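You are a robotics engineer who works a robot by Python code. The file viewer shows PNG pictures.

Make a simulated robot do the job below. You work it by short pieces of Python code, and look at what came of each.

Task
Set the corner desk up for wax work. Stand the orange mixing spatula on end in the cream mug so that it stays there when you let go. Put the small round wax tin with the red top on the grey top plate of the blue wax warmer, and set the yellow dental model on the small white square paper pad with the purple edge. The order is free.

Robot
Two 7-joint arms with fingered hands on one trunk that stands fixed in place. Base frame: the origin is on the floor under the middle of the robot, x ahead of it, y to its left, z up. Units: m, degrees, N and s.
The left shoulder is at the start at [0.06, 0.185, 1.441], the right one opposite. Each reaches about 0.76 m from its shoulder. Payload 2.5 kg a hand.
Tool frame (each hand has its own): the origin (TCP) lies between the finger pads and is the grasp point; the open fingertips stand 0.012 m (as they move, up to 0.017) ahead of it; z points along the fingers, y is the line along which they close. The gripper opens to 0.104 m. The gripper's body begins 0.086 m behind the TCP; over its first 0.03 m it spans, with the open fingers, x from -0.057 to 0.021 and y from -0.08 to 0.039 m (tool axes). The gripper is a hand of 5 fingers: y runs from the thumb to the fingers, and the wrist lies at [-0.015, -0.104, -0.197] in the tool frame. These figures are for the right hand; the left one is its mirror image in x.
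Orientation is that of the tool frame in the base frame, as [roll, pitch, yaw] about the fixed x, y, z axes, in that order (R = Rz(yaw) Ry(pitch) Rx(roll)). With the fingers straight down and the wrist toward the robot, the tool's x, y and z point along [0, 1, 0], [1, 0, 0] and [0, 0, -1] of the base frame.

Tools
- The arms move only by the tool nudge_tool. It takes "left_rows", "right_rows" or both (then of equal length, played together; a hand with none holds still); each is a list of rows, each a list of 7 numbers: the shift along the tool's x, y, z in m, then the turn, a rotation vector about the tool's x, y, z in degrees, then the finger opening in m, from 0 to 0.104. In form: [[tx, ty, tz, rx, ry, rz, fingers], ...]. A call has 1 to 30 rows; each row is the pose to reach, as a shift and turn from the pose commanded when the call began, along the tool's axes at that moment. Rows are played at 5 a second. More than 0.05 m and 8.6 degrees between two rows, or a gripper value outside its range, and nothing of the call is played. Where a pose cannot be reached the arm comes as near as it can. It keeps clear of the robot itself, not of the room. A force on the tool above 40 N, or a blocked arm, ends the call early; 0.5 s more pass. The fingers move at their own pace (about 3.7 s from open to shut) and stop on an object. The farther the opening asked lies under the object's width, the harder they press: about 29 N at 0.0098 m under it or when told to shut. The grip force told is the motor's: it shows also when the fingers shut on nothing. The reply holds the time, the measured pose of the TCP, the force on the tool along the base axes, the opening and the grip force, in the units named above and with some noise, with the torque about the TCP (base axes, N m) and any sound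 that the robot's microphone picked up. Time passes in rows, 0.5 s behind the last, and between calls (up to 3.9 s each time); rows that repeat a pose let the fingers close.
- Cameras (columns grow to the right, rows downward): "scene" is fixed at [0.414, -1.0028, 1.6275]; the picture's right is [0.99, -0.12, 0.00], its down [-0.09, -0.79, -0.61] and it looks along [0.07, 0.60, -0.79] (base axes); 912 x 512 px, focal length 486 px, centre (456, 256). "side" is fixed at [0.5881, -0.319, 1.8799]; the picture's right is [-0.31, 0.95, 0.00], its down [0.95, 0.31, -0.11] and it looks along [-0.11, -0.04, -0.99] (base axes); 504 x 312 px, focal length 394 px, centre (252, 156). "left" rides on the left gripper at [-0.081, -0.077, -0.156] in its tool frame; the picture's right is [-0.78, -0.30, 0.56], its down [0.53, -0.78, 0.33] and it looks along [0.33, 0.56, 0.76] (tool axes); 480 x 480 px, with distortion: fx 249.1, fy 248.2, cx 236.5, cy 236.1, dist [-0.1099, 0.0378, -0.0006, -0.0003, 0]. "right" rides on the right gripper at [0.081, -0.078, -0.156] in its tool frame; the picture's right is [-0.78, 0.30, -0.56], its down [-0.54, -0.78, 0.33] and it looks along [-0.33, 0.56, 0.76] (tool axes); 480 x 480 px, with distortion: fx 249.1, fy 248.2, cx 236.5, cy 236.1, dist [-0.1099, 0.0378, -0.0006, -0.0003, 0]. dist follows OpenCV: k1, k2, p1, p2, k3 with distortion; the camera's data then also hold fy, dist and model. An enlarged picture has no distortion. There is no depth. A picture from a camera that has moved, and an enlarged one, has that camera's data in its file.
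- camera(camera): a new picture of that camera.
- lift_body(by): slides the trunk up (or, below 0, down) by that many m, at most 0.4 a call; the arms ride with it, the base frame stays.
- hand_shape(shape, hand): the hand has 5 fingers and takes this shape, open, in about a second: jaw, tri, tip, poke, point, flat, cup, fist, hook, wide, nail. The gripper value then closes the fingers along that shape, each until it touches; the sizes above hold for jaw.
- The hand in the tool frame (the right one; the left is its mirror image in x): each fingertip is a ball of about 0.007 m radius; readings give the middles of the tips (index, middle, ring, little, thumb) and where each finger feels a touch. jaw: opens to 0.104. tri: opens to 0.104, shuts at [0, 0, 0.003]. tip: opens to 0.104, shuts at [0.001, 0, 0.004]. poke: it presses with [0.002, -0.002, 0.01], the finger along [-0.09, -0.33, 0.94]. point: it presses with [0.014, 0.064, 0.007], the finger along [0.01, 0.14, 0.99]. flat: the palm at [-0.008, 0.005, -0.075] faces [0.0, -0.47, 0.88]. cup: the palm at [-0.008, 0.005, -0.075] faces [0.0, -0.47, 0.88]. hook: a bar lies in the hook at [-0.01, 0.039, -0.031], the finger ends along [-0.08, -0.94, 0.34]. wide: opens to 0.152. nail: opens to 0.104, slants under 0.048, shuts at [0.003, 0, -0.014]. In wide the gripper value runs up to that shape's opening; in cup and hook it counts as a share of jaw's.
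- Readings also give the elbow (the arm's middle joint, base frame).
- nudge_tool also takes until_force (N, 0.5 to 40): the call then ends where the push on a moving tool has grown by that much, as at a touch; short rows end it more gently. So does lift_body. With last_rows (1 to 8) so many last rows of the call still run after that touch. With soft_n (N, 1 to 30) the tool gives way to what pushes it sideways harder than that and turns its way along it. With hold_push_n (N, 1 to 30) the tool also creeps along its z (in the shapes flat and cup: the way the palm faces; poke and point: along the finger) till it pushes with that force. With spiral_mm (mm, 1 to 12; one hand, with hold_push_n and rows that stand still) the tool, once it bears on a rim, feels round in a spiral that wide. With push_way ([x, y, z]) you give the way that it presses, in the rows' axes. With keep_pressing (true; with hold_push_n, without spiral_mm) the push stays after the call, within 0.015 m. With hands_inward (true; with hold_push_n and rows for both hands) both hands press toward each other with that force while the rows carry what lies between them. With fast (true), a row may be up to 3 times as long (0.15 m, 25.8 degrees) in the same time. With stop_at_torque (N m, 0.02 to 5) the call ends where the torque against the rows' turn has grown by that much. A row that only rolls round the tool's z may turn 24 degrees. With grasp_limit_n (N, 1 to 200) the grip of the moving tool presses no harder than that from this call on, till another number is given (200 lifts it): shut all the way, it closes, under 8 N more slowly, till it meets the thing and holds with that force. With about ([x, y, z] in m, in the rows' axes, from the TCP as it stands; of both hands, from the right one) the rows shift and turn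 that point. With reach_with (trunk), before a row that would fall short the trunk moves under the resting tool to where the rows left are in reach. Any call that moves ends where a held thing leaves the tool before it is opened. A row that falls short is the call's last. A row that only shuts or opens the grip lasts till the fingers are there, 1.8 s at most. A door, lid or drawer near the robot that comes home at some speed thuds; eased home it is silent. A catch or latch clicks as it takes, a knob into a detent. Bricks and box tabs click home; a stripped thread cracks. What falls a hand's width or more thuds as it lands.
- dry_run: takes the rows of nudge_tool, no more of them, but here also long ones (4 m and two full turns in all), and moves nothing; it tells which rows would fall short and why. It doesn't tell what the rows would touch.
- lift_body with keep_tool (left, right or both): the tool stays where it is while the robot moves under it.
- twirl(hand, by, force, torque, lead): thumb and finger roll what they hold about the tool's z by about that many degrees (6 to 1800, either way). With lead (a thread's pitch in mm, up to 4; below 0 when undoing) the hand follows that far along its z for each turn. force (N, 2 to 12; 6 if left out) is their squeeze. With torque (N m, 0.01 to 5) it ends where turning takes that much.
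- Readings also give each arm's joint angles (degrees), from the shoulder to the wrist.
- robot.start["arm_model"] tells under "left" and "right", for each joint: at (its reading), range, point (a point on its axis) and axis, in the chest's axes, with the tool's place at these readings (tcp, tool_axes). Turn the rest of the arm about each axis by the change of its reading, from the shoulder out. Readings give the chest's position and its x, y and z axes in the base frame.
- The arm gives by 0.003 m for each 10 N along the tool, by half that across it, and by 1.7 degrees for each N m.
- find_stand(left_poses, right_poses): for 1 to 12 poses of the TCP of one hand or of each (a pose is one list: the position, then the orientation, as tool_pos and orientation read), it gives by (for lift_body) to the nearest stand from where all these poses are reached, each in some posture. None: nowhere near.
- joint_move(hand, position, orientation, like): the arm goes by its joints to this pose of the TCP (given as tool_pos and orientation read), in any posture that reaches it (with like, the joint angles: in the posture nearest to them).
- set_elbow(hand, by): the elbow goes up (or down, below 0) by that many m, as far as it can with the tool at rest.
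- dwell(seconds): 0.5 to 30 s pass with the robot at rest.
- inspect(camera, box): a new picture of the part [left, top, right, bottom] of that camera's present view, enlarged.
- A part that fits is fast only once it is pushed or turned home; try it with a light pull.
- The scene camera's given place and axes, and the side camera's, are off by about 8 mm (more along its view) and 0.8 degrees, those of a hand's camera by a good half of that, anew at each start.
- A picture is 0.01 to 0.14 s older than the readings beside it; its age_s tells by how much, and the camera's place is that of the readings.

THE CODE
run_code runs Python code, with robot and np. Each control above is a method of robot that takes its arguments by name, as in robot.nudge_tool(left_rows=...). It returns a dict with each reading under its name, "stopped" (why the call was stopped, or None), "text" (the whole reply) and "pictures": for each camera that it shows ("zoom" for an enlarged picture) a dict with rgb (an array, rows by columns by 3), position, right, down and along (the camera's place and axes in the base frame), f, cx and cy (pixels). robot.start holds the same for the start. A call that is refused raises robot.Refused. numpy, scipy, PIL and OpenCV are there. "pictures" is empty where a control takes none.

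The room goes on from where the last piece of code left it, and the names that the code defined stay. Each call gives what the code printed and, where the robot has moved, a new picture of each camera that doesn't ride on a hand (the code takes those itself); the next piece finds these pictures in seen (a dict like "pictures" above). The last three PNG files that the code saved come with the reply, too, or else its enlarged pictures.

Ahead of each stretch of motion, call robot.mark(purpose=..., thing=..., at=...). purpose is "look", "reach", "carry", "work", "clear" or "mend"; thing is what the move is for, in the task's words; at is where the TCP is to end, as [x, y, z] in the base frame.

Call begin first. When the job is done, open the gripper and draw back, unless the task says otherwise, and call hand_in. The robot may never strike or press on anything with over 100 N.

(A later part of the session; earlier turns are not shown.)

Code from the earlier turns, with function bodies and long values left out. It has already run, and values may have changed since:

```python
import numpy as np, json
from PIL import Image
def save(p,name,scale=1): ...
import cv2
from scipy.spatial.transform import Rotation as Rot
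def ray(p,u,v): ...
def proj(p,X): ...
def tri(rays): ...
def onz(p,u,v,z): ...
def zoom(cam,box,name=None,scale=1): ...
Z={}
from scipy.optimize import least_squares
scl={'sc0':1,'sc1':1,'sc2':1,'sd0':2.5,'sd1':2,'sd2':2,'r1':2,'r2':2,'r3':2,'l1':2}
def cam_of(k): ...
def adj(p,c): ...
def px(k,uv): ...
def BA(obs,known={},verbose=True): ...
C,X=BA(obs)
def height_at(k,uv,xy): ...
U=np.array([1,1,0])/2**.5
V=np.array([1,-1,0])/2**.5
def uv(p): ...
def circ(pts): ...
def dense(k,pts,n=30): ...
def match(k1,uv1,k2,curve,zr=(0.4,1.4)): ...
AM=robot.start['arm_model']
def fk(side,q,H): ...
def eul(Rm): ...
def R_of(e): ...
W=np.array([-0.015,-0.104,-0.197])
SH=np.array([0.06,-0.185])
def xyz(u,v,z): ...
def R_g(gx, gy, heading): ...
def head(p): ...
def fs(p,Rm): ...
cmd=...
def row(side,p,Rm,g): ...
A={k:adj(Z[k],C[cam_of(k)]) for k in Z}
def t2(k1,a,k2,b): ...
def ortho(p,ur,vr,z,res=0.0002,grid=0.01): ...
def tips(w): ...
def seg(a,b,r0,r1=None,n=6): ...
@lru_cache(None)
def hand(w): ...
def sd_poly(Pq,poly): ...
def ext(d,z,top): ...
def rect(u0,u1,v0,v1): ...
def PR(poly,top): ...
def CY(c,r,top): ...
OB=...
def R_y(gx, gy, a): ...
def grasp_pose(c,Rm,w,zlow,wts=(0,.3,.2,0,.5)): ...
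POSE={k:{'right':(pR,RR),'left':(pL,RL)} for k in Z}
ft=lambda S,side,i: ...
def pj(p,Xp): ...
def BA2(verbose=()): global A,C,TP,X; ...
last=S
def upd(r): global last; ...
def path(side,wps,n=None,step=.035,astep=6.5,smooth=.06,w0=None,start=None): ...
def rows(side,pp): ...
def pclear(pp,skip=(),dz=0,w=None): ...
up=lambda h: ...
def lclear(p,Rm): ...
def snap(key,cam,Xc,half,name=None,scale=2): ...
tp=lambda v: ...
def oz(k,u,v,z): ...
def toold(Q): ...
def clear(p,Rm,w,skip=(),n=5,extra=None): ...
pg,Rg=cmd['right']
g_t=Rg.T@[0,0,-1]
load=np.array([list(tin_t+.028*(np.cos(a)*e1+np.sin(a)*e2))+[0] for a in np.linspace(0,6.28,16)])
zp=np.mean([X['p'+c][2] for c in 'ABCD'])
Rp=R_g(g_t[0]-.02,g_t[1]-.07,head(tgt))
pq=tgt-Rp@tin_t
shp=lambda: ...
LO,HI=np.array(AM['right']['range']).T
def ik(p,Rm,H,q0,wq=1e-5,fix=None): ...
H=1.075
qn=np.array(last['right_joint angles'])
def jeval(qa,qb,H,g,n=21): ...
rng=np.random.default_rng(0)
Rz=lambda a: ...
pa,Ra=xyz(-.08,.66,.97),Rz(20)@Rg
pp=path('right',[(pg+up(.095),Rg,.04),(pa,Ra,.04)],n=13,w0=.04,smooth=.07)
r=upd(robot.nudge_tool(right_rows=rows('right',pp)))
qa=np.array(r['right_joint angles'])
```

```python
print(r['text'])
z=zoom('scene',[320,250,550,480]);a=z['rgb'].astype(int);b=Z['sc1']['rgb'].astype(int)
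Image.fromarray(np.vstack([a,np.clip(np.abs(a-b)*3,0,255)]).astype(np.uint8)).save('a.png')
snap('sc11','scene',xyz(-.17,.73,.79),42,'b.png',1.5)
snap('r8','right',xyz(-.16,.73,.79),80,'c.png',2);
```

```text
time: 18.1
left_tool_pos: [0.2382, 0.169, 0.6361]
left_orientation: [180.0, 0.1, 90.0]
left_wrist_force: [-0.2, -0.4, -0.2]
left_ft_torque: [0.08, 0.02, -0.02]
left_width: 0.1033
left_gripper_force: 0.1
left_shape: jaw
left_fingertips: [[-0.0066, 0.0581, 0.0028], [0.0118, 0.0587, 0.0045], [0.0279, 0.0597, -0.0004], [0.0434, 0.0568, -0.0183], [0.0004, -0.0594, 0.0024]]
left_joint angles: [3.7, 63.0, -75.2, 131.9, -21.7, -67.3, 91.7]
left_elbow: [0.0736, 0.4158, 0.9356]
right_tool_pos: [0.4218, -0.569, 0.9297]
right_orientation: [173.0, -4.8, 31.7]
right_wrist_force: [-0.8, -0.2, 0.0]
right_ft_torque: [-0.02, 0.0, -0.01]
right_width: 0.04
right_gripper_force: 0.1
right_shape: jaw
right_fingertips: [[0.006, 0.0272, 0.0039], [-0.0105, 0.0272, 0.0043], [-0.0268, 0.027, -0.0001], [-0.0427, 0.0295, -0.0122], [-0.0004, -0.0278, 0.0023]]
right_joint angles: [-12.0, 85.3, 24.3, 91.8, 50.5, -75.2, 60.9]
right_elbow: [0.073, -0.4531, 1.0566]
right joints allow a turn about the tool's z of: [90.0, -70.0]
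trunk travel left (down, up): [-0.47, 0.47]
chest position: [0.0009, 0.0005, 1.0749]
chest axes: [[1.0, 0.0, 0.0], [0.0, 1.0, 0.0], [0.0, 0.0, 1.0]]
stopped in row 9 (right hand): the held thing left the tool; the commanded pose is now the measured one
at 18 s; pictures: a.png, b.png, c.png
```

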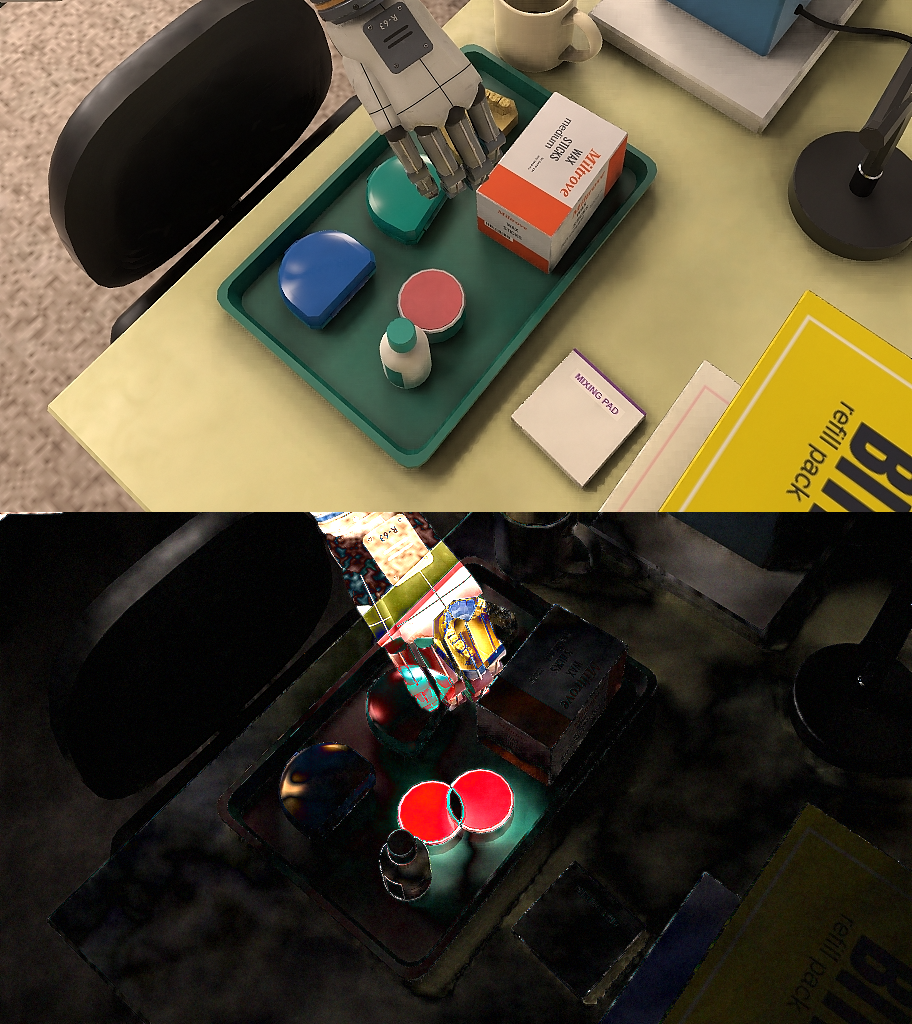

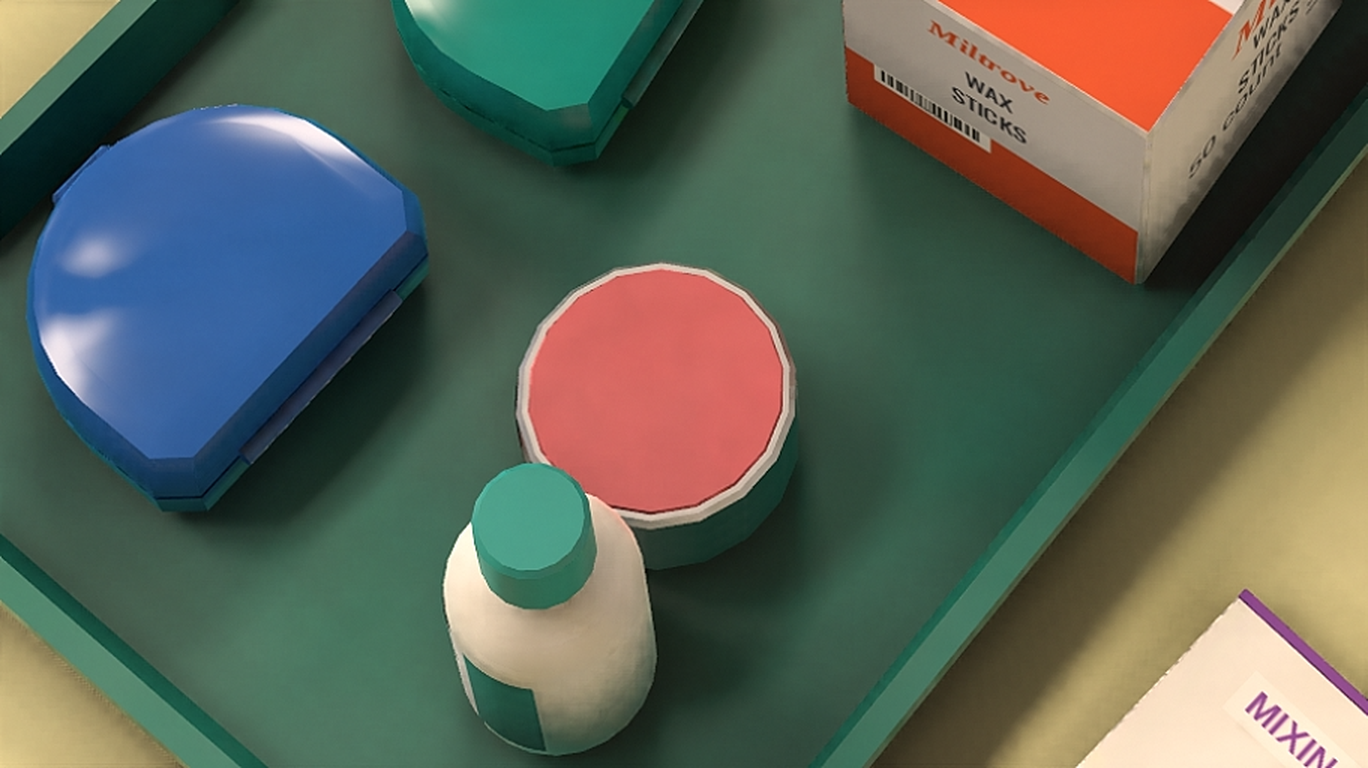

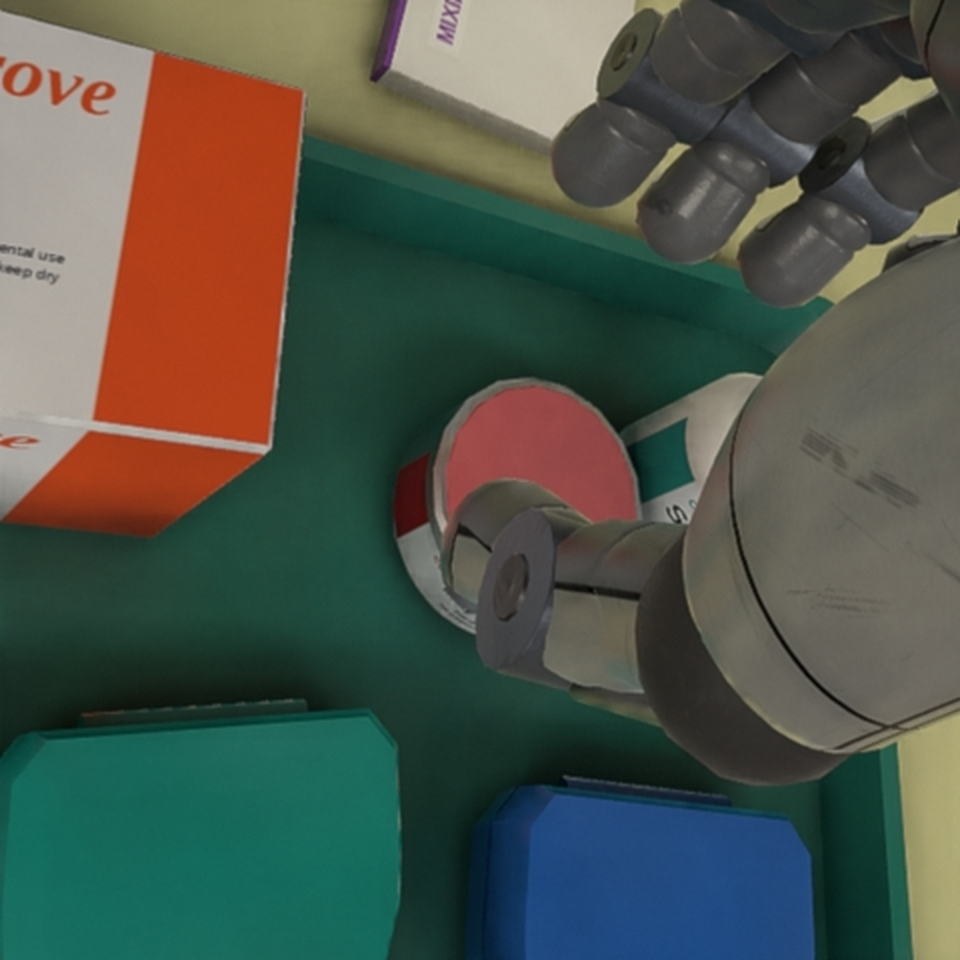

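```python
c1=circ([uv(oz('sc11',*q,.790)) for q in [(662,263),(795,372),(792,418),(652,528),(517,414),(519,366),(571,290),(750,290),(743,496)]])
c2=circ([uv(oz('r8',*q,.790)) for q in [(530,377),(572,389),(610,423),(637,480),(472,393),(436,470),(436,510)]])
print(c1,c2)
tin=xyz(*(c1[0]*.7+c2[0]*.3),.7686);OB['tin']=CY(toold(uv(tin)[None])[0,:2],.0282,.7845)
def gp(c,Rm,loc): return c-Rm@np.array(loc)
for gx,gy in [(-.15,-.03),(-.08,-.03),(0,-.03),(.1,-.03)]:
  for a in (0,10,20,30,40,50,60):
    Rm=R_y(gx,gy,a);p=gp(tin+up(.0108),Rm,[-.0015,0,.0035]);T=p+tips(.07)@Rm.T
    print(gx,gy,a,round(np.linalg.norm((Rm@W)[:2]),3),round(np.linalg.norm(p+Rm@W-shp()),3),'h',np.round((T[:,2]-.7686)*1000),clear(p,Rm,.07,skip=('desk','trayfloor','tin'),n=4))
```

```text
(array([-0.1737,  0.7251]), np.float64(0.027938116274267386), array([-0.0005,  0.0001, -0.0001, -0.0001, -0.0002,  0.0002,  0.0002,
        0.0003,  0.0001])) (array([-0.1736,  0.7263]), np.float64(0.027684243265617615), array([-0.0002,  0.    , -0.0001,  0.0001,  0.0003, -0.0004,  0.0002]))
-0.15 -0.03 0 0.118 0.472 h [13. 10. 12. 21. 11.] [(-10.7, 'bottle', 'l0'), (-9.2, 'cap', 'l0'), (4.1, 'blue', 't2'), (12.0, 'rim', 'm1')]
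-0.15 -0.03 10 0.118 0.486 h [13. 10. 12. 21. 11.] [(-3.8, 'bottle', 'l0'), (-3.6, 'cap', 'l0'), (-0.7, 'blue', 't2'), (10.1, 'rim', 'r1')]
-0.15 -0.03 20 0.118 0.502 h [13. 10. 12. 21. 11.] [(-3.0, 'blue', 't2'), (2.7, 'cap', 'l0'), (3.4, 'bottle', 'l0'), (7.9, 'rim', 'r1')]
-0.15 -0.03 30 0.118 0.521 h [13. 10. 12. 21. 11.] [(-2.7, 'blue', 't2'), (7.0, 'cap', 'palm'), (7.3, 'rim', 'r1'), (11.2, 'bottle', 'l0')]
-0.15 -0.03 40 0.118 0.541 h [13. 10. 12. 21. 11.] [(0.2, 'blue', 't2'), (5.8, 'rim', 'l2'), (10.9, 'cap', 'palm'), (18.9, 'bottle', 'l0')]
-0.15 -0.03 50 0.118 0.561 h [13. 10. 12. 21. 11.] [(5.6, 'blue', 't2'), (5.9, 'rim', 'l2'), (13.4, 'bottle', 't0'), (14.5, 'cap', 't0')]
-0.15 -0.03 60 0.118 0.581 h [13. 10. 12. 21. 11.] [(6.4, 'bottle', 't0'), (7.7, 'rim', 'l2'), (8.0, 'cap', 't0'), (12.5, 'blue', 't2')]
-0.08 -0.03 0 0.114 0.468 h [13. 11. 13. 24. 11.] [(-9.7, 'bottle', 'l1'), (-9.7, 'cap', 'l0'), (4.9, 'blue', 't2'), (12.3, 'rim', 'm1')]
-0.08 -0.03 10 0.114 0.479 h [13. 11. 13. 24. 11.] [(-4.5, 'cap', 'l0'), (-2.6, 'bottle', 'l0'), (-0.2, 'blue', 't2'), (11.4, 'rim', 'm1')]
-0.08 -0.03 20 0.114 0.493 h [13. 11. 13. 24. 11.] [(-2.8, 'blue', 't2'), (3.5, 'cap', 'l0'), (4.8, 'bottle', 'l0'), (9.5, 'rim', 'r1')]
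-0.08 -0.03 30 0.114 0.51 h [13. 11. 13. 24. 11.] [(-2.9, 'blue', 't2'), (8.9, 'rim', 'r2'), (9.5, 'cap', 'palm'), (12.5, 'bottle', 'l0')]
-0.08 -0.03 40 0.114 0.528 h [13. 11. 13. 24. 11.] [(-0.4, 'blue', 't2'), (7.6, 'rim', 'l2'), (13.4, 'cap', 'palm'), (19.9, 'bottle', 'l0')]
-0.08 -0.03 50 0.114 0.547 h [13. 11. 13. 24. 11.] [(4.7, 'blue', 't2'), (7.7, 'rim', 'l2'), (17.0, 'bottle', 't0'), (17.2, 'cap', 'palm')]
-0.08 -0.03 60 0.114 0.567 h [13. 11. 13. 24. 11.] [(9.4, 'rim', 'l2'), (9.8, 'bottle', 't0'), (11.4, 'blue', 't2'), (13.1, 'cap', 't0')]
0 -0.03 0 0.111 0.464 h [12. 12. 16. 27. 11.] [(-10.0, 'cap', 'l0'), (-8.1, 'bottle', 'l1'), (5.9, 'blue', 't2'), (12.7, 'rim', 'm1')]
0 -0.03 10 0.111 0.472 h [12. 12. 16. 27. 11.] [(-2.0, 'cap', 'l0'), (-0.8, 'bottle', 'l1'), (0.4, 'blue', 't2'), (11.9, 'rim', 'm1')]
0 -0.03 20 0.111 0.483 h [12. 12. 16. 27. 11.] [(-2.7, 'blue', 't2'), (4.9, 'cap', 'l0'), (7.0, 'bottle', 'l0'), (11.1, 'rim', 'r2')]
0 -0.03 30 0.111 0.498 h [12. 12. 16. 27. 11.] [(-3.2, 'blue', 't2'), (10.6, 'rim', 'r2'), (12.5, 'cap', 'l0'), (14.2, 'bottle', 'l0')]
0 -0.03 40 0.111 0.514 h [12. 12. 16. 27. 11.] [(-1.0, 'blue', 't2'), (10.0, 'rim', 'l2'), (16.6, 'cap', 'palm'), (21.5, 'bottle', 'l0')]
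0 -0.03 50 0.111 0.532 h [12. 12. 16. 27. 11.] [(3.6, 'blue', 't2'), (10.3, 'rim', 'l2'), (19.6, 'cap', 'palm'), (19.9, 'bottle', 't2')]
0 -0.03 60 0.111 0.551 h [12. 12. 16. 27. 11.] [(10.2, 'blue', 't1'), (11.9, 'rim', 'l2'), (12.8, 'bottle', 't2'), (18.9, 'cap', 't0')]
0.1 -0.03 0 0.11 0.46 h [11. 13. 18. 31. 11.] [(-6.5, 'bottle', 'l1'), (-5.2, 'cap', 'l0'), (7.1, 'blue', 't2'), (13.1, 'rim', 'm1')]
0.1 -0.03 10 0.11 0.464 h [11. 13. 18. 31. 11.] [(1.2, 'blue', 't2'), (1.4, 'cap', 'l0'), (1.7, 'bottle', 'l1'), (12.6, 'rim', 'm1')]
0.1 -0.03 20 0.11 0.472 h [11. 13. 18. 31. 11.] [(-2.5, 'blue', 't2'), (8.7, 'cap', 'l0'), (9.5, 'bottle', 'l1'), (13.0, 'rim', 'r2')]
0.1 -0.03 30 0.11 0.483 h [11. 13. 18. 31. 11.] [(-3.5, 'blue', 't2'), (12.6, 'rim', 'r2'), (15.5, 'cap', 'l0'), (17.0, 'bottle', 'l0')]
0.1 -0.03 40 0.11 0.497 h [11. 13. 18. 31. 11.] [(-1.9, 'blue', 't2'), (13.5, 'rim', 'l2'), (20.9, 'cap', 'palm'), (23.7, 'bottle', 'l0')]
0.1 -0.03 50 0.11 0.514 h [11. 13. 18. 31. 11.] [(2.4, 'blue', 't2'), (13.9, 'rim', 'l2'), (20.0, 'bottle', 't2'), (23.6, 'cap', 'palm')]
0.1 -0.03 60 0.11 0.532 h [11. 13. 18. 31. 11.] [(8.3, 'blue', 't1'), (13.0, 'bottle', 't2'), (15.5, 'rim', 'l2'), (20.9, 'cap', 't2')]
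at 18 s; pictures: none, as the robot has not moved
```

```python
Image.fromarray(np.hstack([ortho(A[k],(-.27,-.08),(.63,.80),.786,res=.00028) for k in ('sc11','r8')])).save('a.png')
Image.fromarray(np.hstack([ortho(A[k],(-.27,-.08),(.59,.80),.786,res=.00028) for k in ('sd1','sd8')])).save('b.png')
```

```text
at 18 s; pictures: a.png, b.png
```

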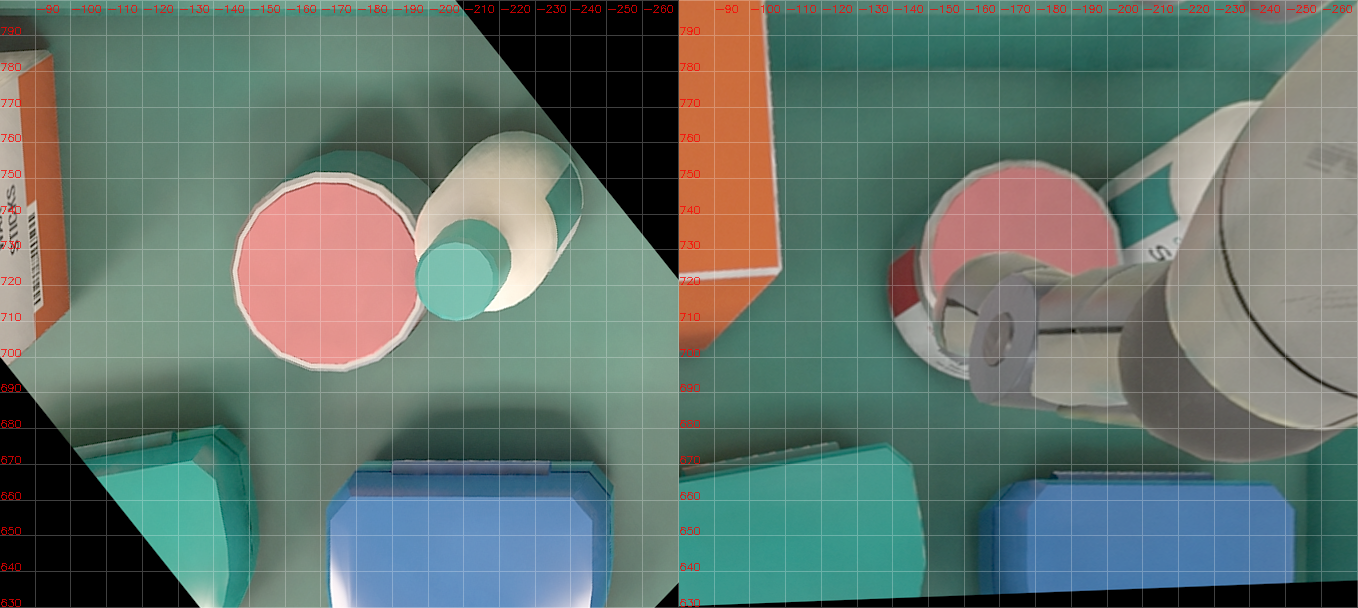

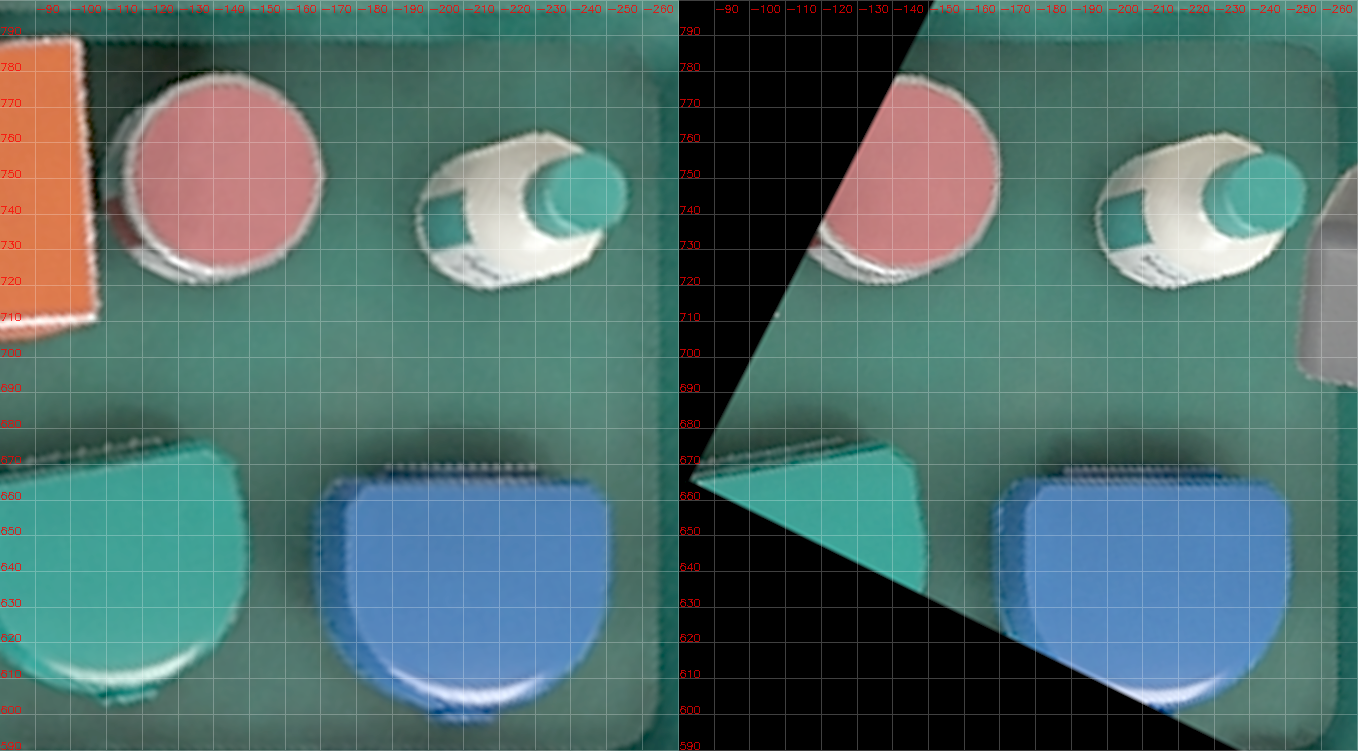

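```python
OB['blue']=PR(toold(np.array([[u,v,.79] for u,v in [(-.172,.66),(-.178,.669),(-.243,.669),(-.25,.66),(-.25,.63),(-.235,.608),(-.21,.6),(-.185,.608),(-.172,.63)]]))[:,:2],.787)
Rt=R_y(0,-.03,27);pt=gp(tin+up(.0108),Rt,[-.0015,0,.0035])
pp=path('right',[(pt+up(.075)+U*.008,Rt,.068),(pt+up(.024),Rt,.068)],n=11)
pp2=path('right',[(pt,Rt,.068)],n=4,start=(pp[-1][0],Rt),w0=.068)
print(pclear(pp+pp2,skip=('desk',)))
dr=robot.dry_run(right_rows=rows('right',pp+pp2))['text'];print(dr)
if dr.startswith('every'):
    robot.mark(purpose='mend',thing='wax tin',at=[float(a) for a in pt])
    r=upd(robot.nudge_tool(right_rows=rows('right',pp)))
    print(cmd['right'][0]-pp[-1][0],eul(Rt))
    snap('r7','right',tp([0,0,0.015]),80,'b.png',2);
```

```text
[(2.5, 'trayfloor', 't2', 14), (4.6, 'blue', 't1', 14), (6.8, 'tin', 'i2', 12), (10.6, 'cap', 'l0', 14), (11.1, 'rim', 'r2', 14), (16.9, 'bottle', 'l1', 12)]
every row is in reach
right fingertips at the last pose, as now bent (base frame): [[0.418, -0.636, 0.78], [0.413, -0.652, 0.78], [0.408, -0.667, 0.784], [0.406, -0.683, 0.796], [0.364, -0.624, 0.779]]
t 20.7 stopped None | uvz [-0.17    0.7242  0.8077] ori [178.4, 0.2, 72.0] F [1.4, -0.8, 0.3] w 0.0648 grip 0.0 elbow [0.0814, -0.4448, 1.0062] q [0.7, 74.5, 10.3, 55.9, 84.3, -53.6, -21.9] H 1.0752
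   right joints allow a turn about the tool's z of [110.0, -20.0]
[0.0013 0.002  0.0008] [178.2809   0.      72.    ]
at 21 s; pictures: scene, side, b.png
```

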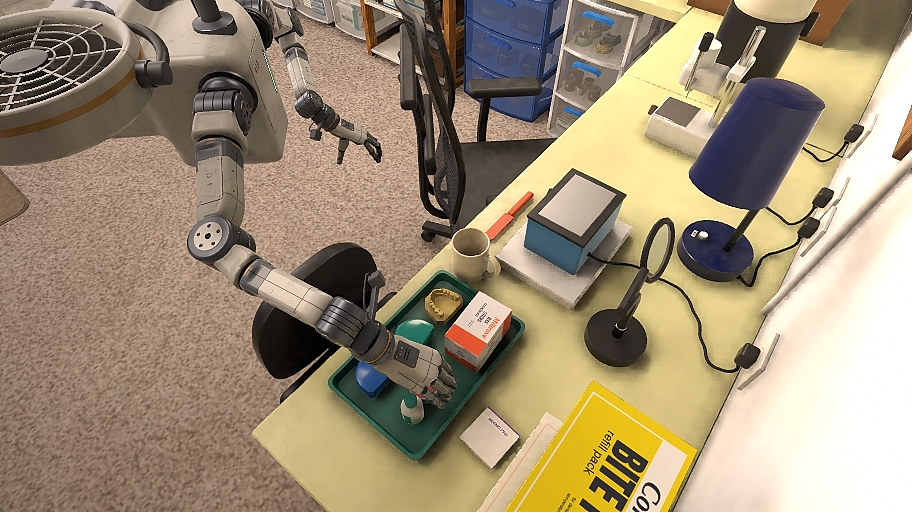

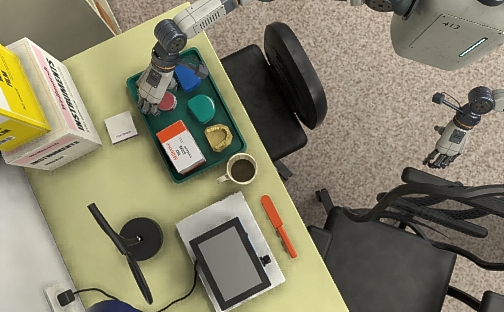

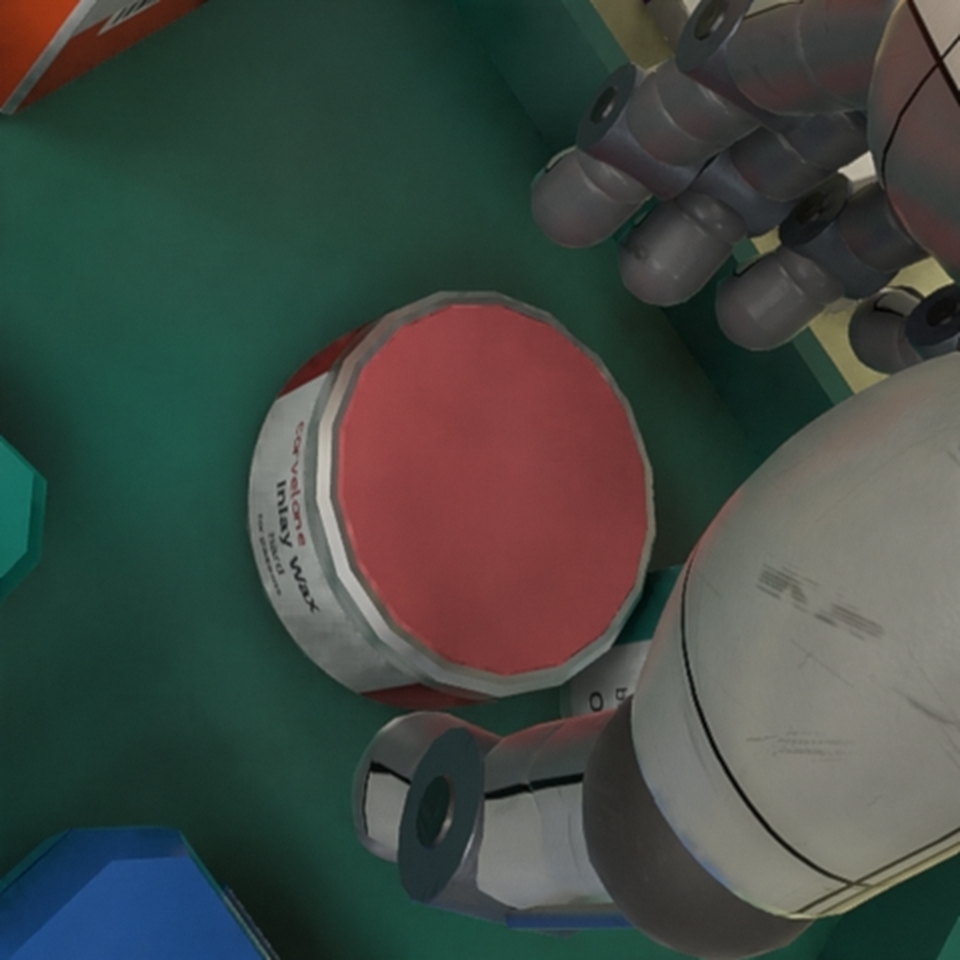

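```python
c3=circ([uv(oz('r7',*q,.790)) for q in [(460,292),(550,315),(625,392),(655,490),(648,560),(607,645),(500,693),(400,655),(345,580),(318,500),(322,410),(370,330)]]);print(c3[:2],uv(tin))
tin2=xyz(*(c3[0]*.6+uv(tin)[:2]*.4),.7686)
assert np.linalg.norm(tin2-tin)<.002
pt=gp(tin2+up(.0106),Rt,[-.0015,0,.0035])
r=upd(robot.nudge_tool(right_rows=rows('right',path('right',[(pt,Rt,.068)],n=4,w0=.068)),until_force=5))
print(Rt.T@(cmd['right'][0]-pt))
if not r['stopped'] or abs(cmd['right'][0][2]-pt[2])<.003:
    r=upd(robot.nudge_tool(right_rows=[row('right',pt,Rt,.062),row('right',pt,Rt,.04),row('right',pt,Rt,.04)],grasp_limit_n=10))
    print(r['right_fingertips'])
    BOX=[120,200,280,360]
    g1=zoom('right',BOX,'a.png',1.6)
```

```text
(array([-0.173 ,  0.7265]), np.float64(0.028010277820153074)) [-0.1737  0.7255  0.7686]
t 22.1 stopped None | uvz [-0.1715  0.7251  0.7822] ori [178.4, -0.3, 72.0] F [0.9, -0.4, -0.4] w 0.0648 grip 0.0 elbow [0.0867, -0.4432, 0.9928] q [6.5, 71.2, 6.1, 51.4, 83.5, -52.6, -25.7] H 1.0752
   right joints allow a turn about the tool's z of [110.0, -20.0]
[ 0.0005 -0.      0.0005]
t 23.4 stopped None | uvz [-0.1739  0.7256  0.7821] ori [178.0, 0.1, 72.0] F [-0.1, 0.6, 0.3] w 0.0495 grip 9.7 elbow [0.0862, -0.4413, 0.9959] q [4.0, 71.4, 7.7, 52.5, 83.9, -51.5, -25.5] H 1.0752
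   left_mean force [0.05, -0.24, 0.13]
   right_mean force [0.38, -0.6, -0.1]
   right_touch [[0.0047, 0.0291, 0.0039], [-0.0102, 0.0279, 0.0039], None, None, [0.0015, -0.0249, 0.0034]]
   right joints allow a turn about the tool's z of [110.0, -20.0]
[[0.0059, 0.034, 0.0038], [-0.0109, 0.0329, 0.0031], [-0.0277, 0.0283, 0.0016], [-0.0424, 0.03, -0.0119], [-0.0001, -0.0312, 0.0031]]
at 23 s; pictures: scene, side, a.png
```

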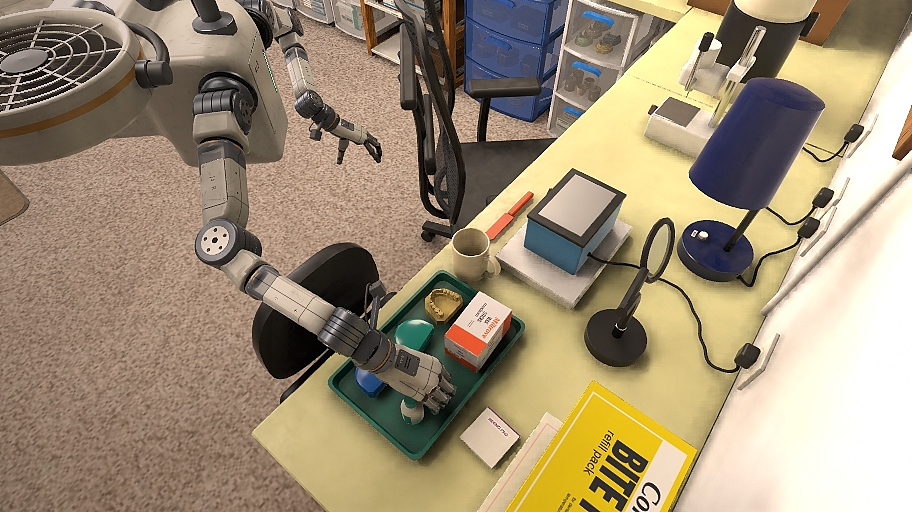

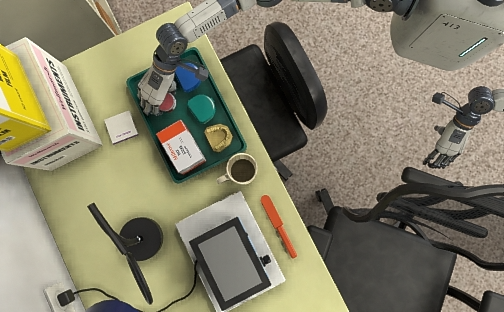

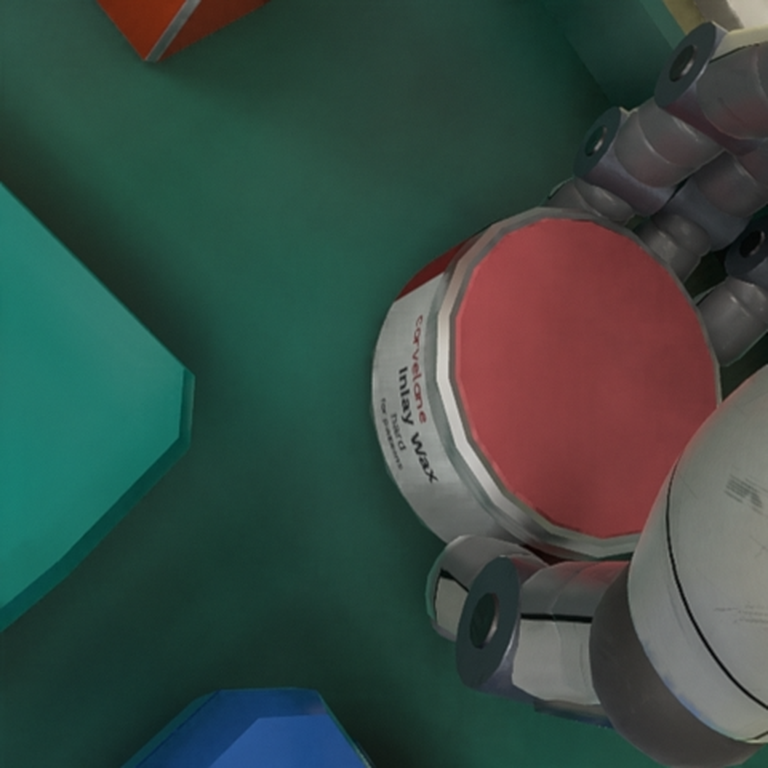

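```python
meas=lambda:(np.array(last['right_tool_pos']),R_of(last['right_orientation']))
tp=lambda v:meas()[0]+meas()[1]@np.array(v)
def snap(key,cam,Xc,half,name=None,scale=2):
    p=adj(robot.camera(camera=cam)['pictures'][cam],C[cam]);c=pj(p,np.array(Xc))[0];h,w=p['rgb'].shape[:2]
    c=np.clip(c,[half,half],[w-half,h-half])
    Z[key]=zoom(cam,[int(c[0]-half),int(c[1]-half),int(c[0]+half),int(c[1]+half)],name,scale);scl[key]=scale
    A[key]=adj(Z[key],C[cam]);POSE[key]={'right':meas()};return A[key]
def go(pp,**kw):
    r=upd(robot.nudge_tool(right_rows=rows('right',pp),**kw))
    if not r['stopped']:
        print('   err uvz',uv(meas()[0]-pp[-1][0]));cmd['right']=[np.array(pp[-1][0]),pp[-1][1]]
    return r
pg,Rg=meas()
r=go(path('right',[(pg+up(.012)+U*.003,Rg,.04)],n=3,w0=.04))
print(r['right_fingertips'])
g2=zoom('right',BOX)
Image.fromarray(np.hstack([g1['rgb'],g2['rgb'],np.clip(np.abs(g1['rgb'].astype(int)-g2['rgb'])*3,0,255)]).astype(np.uint8)).save('a.png')
```

```text
t 24.4 stopped None | uvz [-0.1703  0.7244  0.7953] ori [178.0, 0.0, 72.0] F [0.2, 0.0, 0.1] w 0.0492 grip 10.2 elbow [0.0824, -0.447, 0.9987] q [2.7, 72.8, 8.8, 54.5, 83.8, -52.4, -23.2] H 1.0752
   right_touch [[0.0061, 0.0289, 0.0037], [-0.0098, 0.028, 0.0023], None, None, [0.0014, -0.0261, 0.003]]
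   right joints allow a turn about the tool's z of [110.0, -20.0]
   err uvz [ 0.0006 -0.0012  0.0012]
[[0.0059, 0.034, 0.0038], [-0.0109, 0.0329, 0.0031], [-0.0261, 0.027, 0.0014], [-0.0424, 0.03, -0.0119], [-0.0001, -0.0312, 0.0031]]
at 24 s; pictures: scene, side, a.png
```

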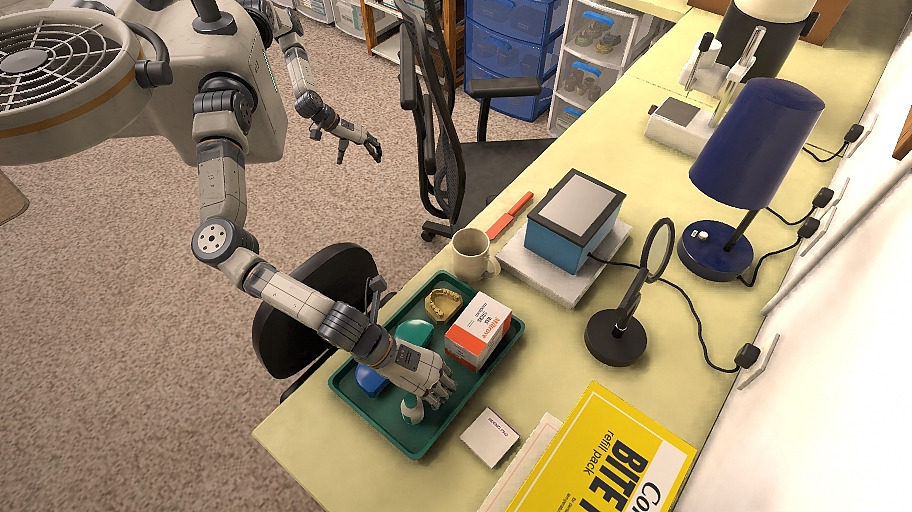

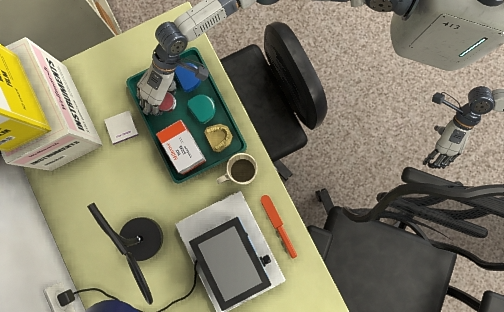

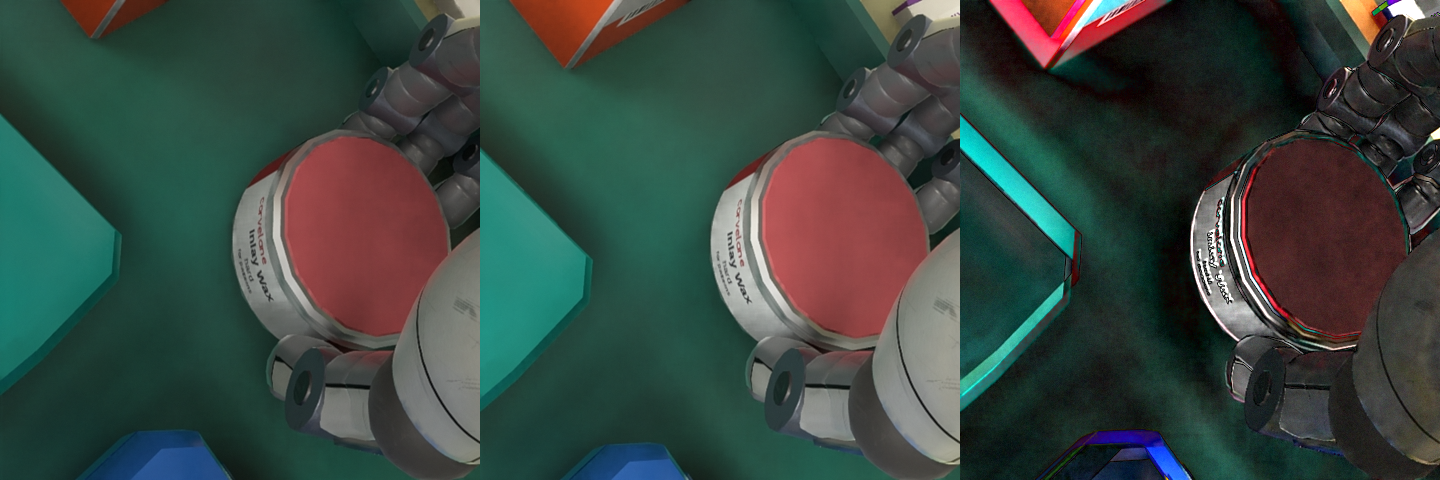

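```python
keep=list(cmd['right'])
r=upd(robot.dwell(seconds=2));cmd['right']=keep
print(r['right_fingertips'])
g3=zoom('right',BOX)
def cmp(a,b,name='a.png'):
    Image.fromarray(np.hstack([a['rgb'],b['rgb'],np.clip(np.abs(a['rgb'].astype(int)-b['rgb'])*3,0,255)]).astype(np.uint8)).save(name)
def shift(a,b,roi):
    ga,gb=[cv2.cvtColor(x['rgb'].astype(np.uint8),cv2.COLOR_RGB2GRAY).astype(np.float32) for x in (a,b)]
    ga,gb=[cv2.resize(x,None,fx=4,fy=4,interpolation=cv2.INTER_CUBIC) for x in (ga,gb)]
    x0,y0,x1,y1=[4*v for v in roi];m=cv2.matchTemplate(gb[y0-100:y1+100,x0-100:x1+100],ga[y0:y1,x0:x1],cv2.TM_CCOEFF_NORMED)
    _,v,_,l=cv2.minMaxLoc(m);return (l[0]-100)/4,(l[1]-100)/4,round(v,2)
cmp(g2,g3);print(shift(g1,g2,(240,195,285,305)),shift(g2,g3,(240,195,285,305)))
```

```text
t 26.4 stopped None | uvz [-0.1703  0.7245  0.7953] ori [178.0, 0.0, 72.0] F [0.0, -0.2, -0.6] w 0.0492 grip 10.0 elbow [0.0824, -0.447, 0.9987] q [2.8, 72.8, 8.7, 54.5, 83.8, -52.4, -23.3] H 1.0752
   left_mean force [-0.04, -0.19, -0.09]
   right_mean force [-0.01, -0.25, -0.75]
   right_touch [[0.0059, 0.0284, 0.0042], [-0.01, 0.028, 0.0034], None, None, [0.001, -0.0258, 0.0029]]
[[0.0059, 0.034, 0.0038], [-0.0109, 0.0329, 0.0031], [-0.0261, 0.027, 0.0014], [-0.0424, 0.03, -0.0119], [-0.0001, -0.0312, 0.0031]]
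(-2.0, 2.25, 0.93) (0.0, 0.0, 1.0)
at 26 s; pictures: scene, side, a.png
```

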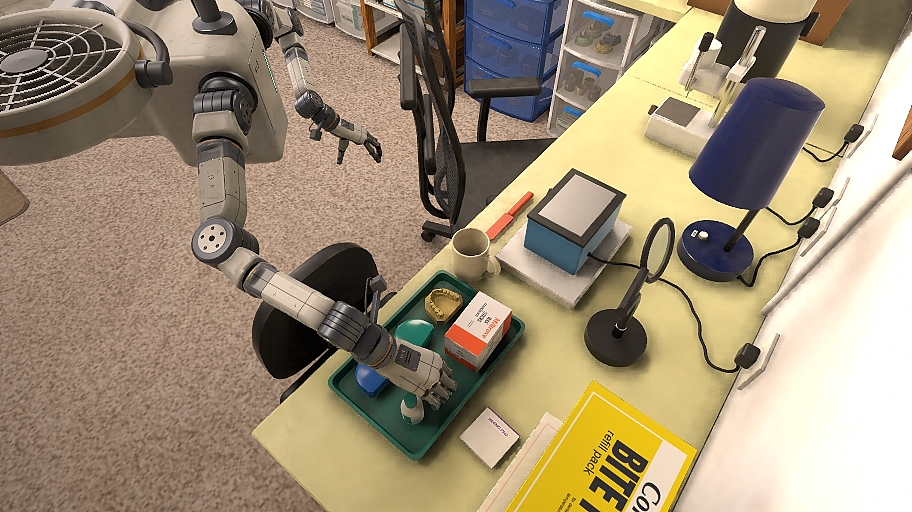

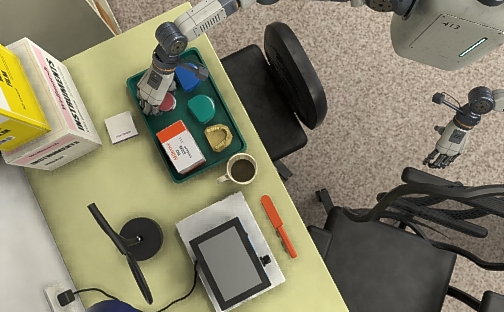

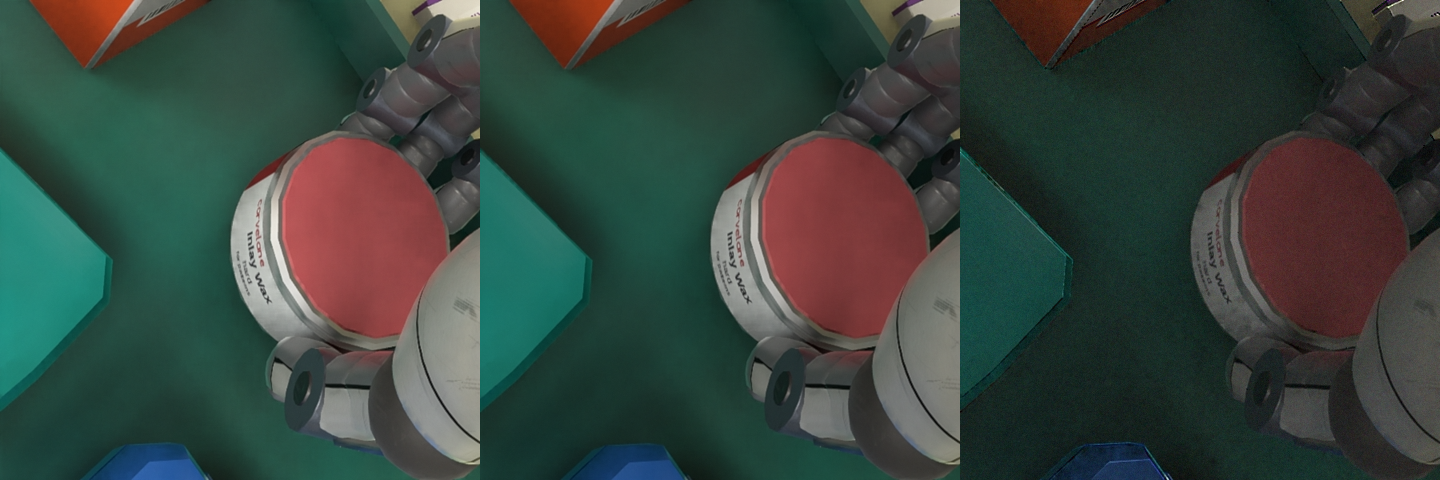

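```python
g_t=Rg.T@[0,0,-1];tin_t=np.array([-.0005,.001,.0137])
e1=np.cross(g_t,[0,1,0]);e1/=np.linalg.norm(e1);e2=np.cross(g_t,e1)
load=np.array([list(tin_t+.028*(np.cos(a)*e1+np.sin(a)*e2))+[0] for a in np.linspace(0,6.28,17)])
tgt=xyz(.2204+.028+.012,.7012+.028+.009,zp)
Rp=R_g(g_t[0]-.02,g_t[1]-.122,head(tgt));pq=tgt-Rp@tin_t;pq[2]+=zp-(pq+load[:,:3]@Rp.T)[:,2].min()
print(uv(pq),np.linalg.norm(pq+Rp@W-shp()),np.degrees(np.arccos((Rp@g_t)@[0,0,-1])),eul(Rp))
hov=pq+up(.012)-.002*np.r_[(pq[:2]-SH)/np.linalg.norm(pq[:2]-SH),0]
Rmid=R_y(-.01,-.08,8)
pp=path('right',[(xyz(-.162,.715,.86),Rz(-4)@Rg,.04),(xyz(-.10,.69,.90),Rmid,.04),(xyz(.08,.68,.94),Rmid,.04),(hov+up(.018)-U*.04-V*.02,Rp,.04),(hov,Rp,.04)],n=28,w0=.04,smooth=.04)
print(pclear(pp,skip=('tin','trayfloor','desk'),w=.05))
print(sorted(clear(p,Rm,.05,('tin','trayfloor','desk'),1,load)[0]+(i,) for i,(p,Rm,_) in enumerate(pp))[:14])
print([float(round(np.linalg.norm(p+Rm@W-shp()),3)) for p,Rm,_ in pp])
print(robot.dry_run(right_rows=rows('right',pp+[(pq,Rp,.04)]))['text'])
```

```text
[0.2594 0.7352 0.9143] 0.526286049543264 7.120950005629045 [170.9715  -1.046   68.9123]
[(13.8, 'warmer', 't2', 27), (15.2, 'bottle', 'l2', 2), (16.1, 'blue', 't2', 0), (18.3, 'cap', 'l0', 0), (23.8, 'rim', 'r2', 0), (39.3, 'teal', 't2', 1)]
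[(6.0, 'bottle', 'load', 0), (6.9, 'bottle', 'load', 1), (8.2, 'bottle', 'load', 2), (10.3, 'bottle', 'load', 3), (11.7, 'warmer', 'load', 27), (12.3, 'warmer', 'load', 26), (13.9, 'bottle', 'load', 4), (14.2, 'warmer', 'load', 25), (17.4, 'warmer', 'load', 24), (21.4, 'warmer', 'load', 23), (25.5, 'warmer', 'load', 22), (25.9, 'bottle', 'load', 5), (28.7, 'warmer', 'load', 21), (30.0, 'box', 'load', 6)]
[0.49, 0.487, 0.483, 0.477, 0.47, 0.46, 0.444, 0.426, 0.411, 0.403, 0.399, 0.399, 0.4, 0.402, 0.406, 0.412, 0.42, 0.43, 0.442, 0.454, 0.467, 0.48, 0.493, 0.504, 0.513, 0.519, 0.523, 0.525]
every row is in reach
right fingertips at the last pose, as now bent (base frame): [[0.737, -0.343, 0.916], [0.73, -0.358, 0.916], [0.719, -0.371, 0.917], [0.714, -0.387, 0.93], [0.675, -0.325, 0.907]]
at 26 s; pictures: scene, side
```

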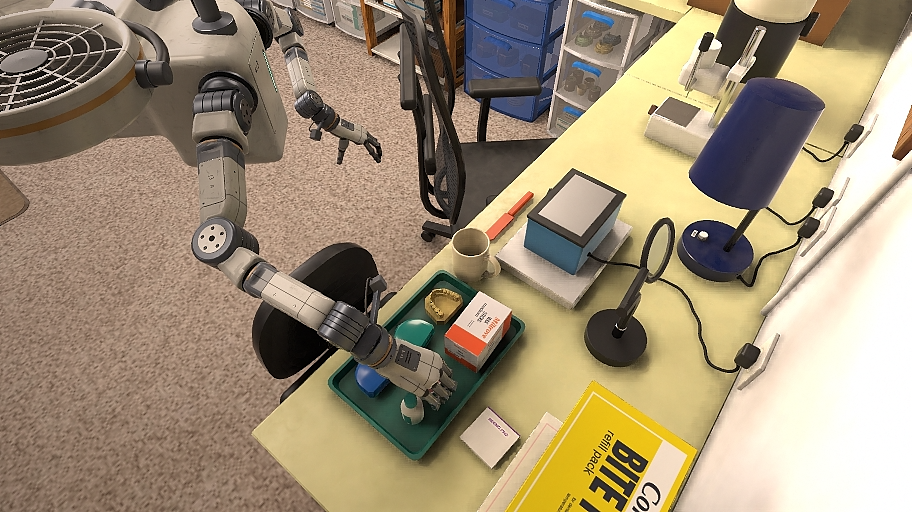

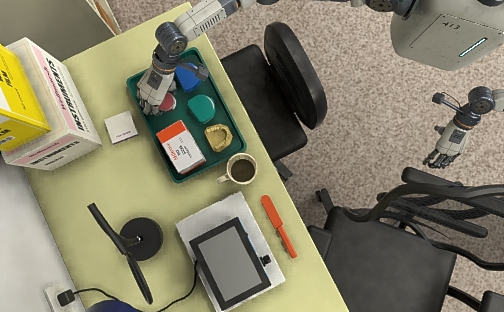

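```python
pp=path('right',[(xyz(-.152,.712,.86),Rz(-4)@Rg,.04),(xyz(-.10,.69,.90),Rmid,.04),(xyz(.08,.68,.94),Rmid,.04),(hov+up(.018)-U*.04-V*.02,Rp,.04),(hov,Rp,.04)],n=28,w0=.04,smooth=.04)
dr=robot.dry_run(right_rows=rows('right',pp+[(pq,Rp,.04)]))['text'];assert dr.startswith('every'),dr
robot.mark(purpose='carry',thing='wax tin',at=[float(a) for a in pq])
r=go(pp)
g4=zoom('right',BOX);cmp(g3,g4);print(shift(g3,g4,(240,195,285,305)))
snap('sc12','scene',tp([0,0,0]),50,'b.png',1.3)
snap('sd12','side',tp([0,0,0]),45,'c.png',2);
```

```text
t 32.8 stopped None | uvz [0.2599 0.7329 0.9253] ori [171.2, -1.0, 69.2] F [-0.3, 0.1, -0.8] w 0.0489 grip 9.9 elbow [0.3211, -0.2683, 1.058] q [82.5, 20.6, -33.5, 26.0, 25.1, -59.6, 17.8] H 1.0745
   right_touch [[0.0065, 0.0289, 0.0044], [-0.009, 0.0284, 0.0043], None, None, [0.0017, -0.026, 0.0029]]
   right joints allow a turn about the tool's z of [20.0, -10.0]
   err uvz [ 0.0016 -0.0006 -0.001 ]
(0.75, 0.0, 0.94)
at 33 s; pictures: scene, side, a.png, b.png, c.png
```

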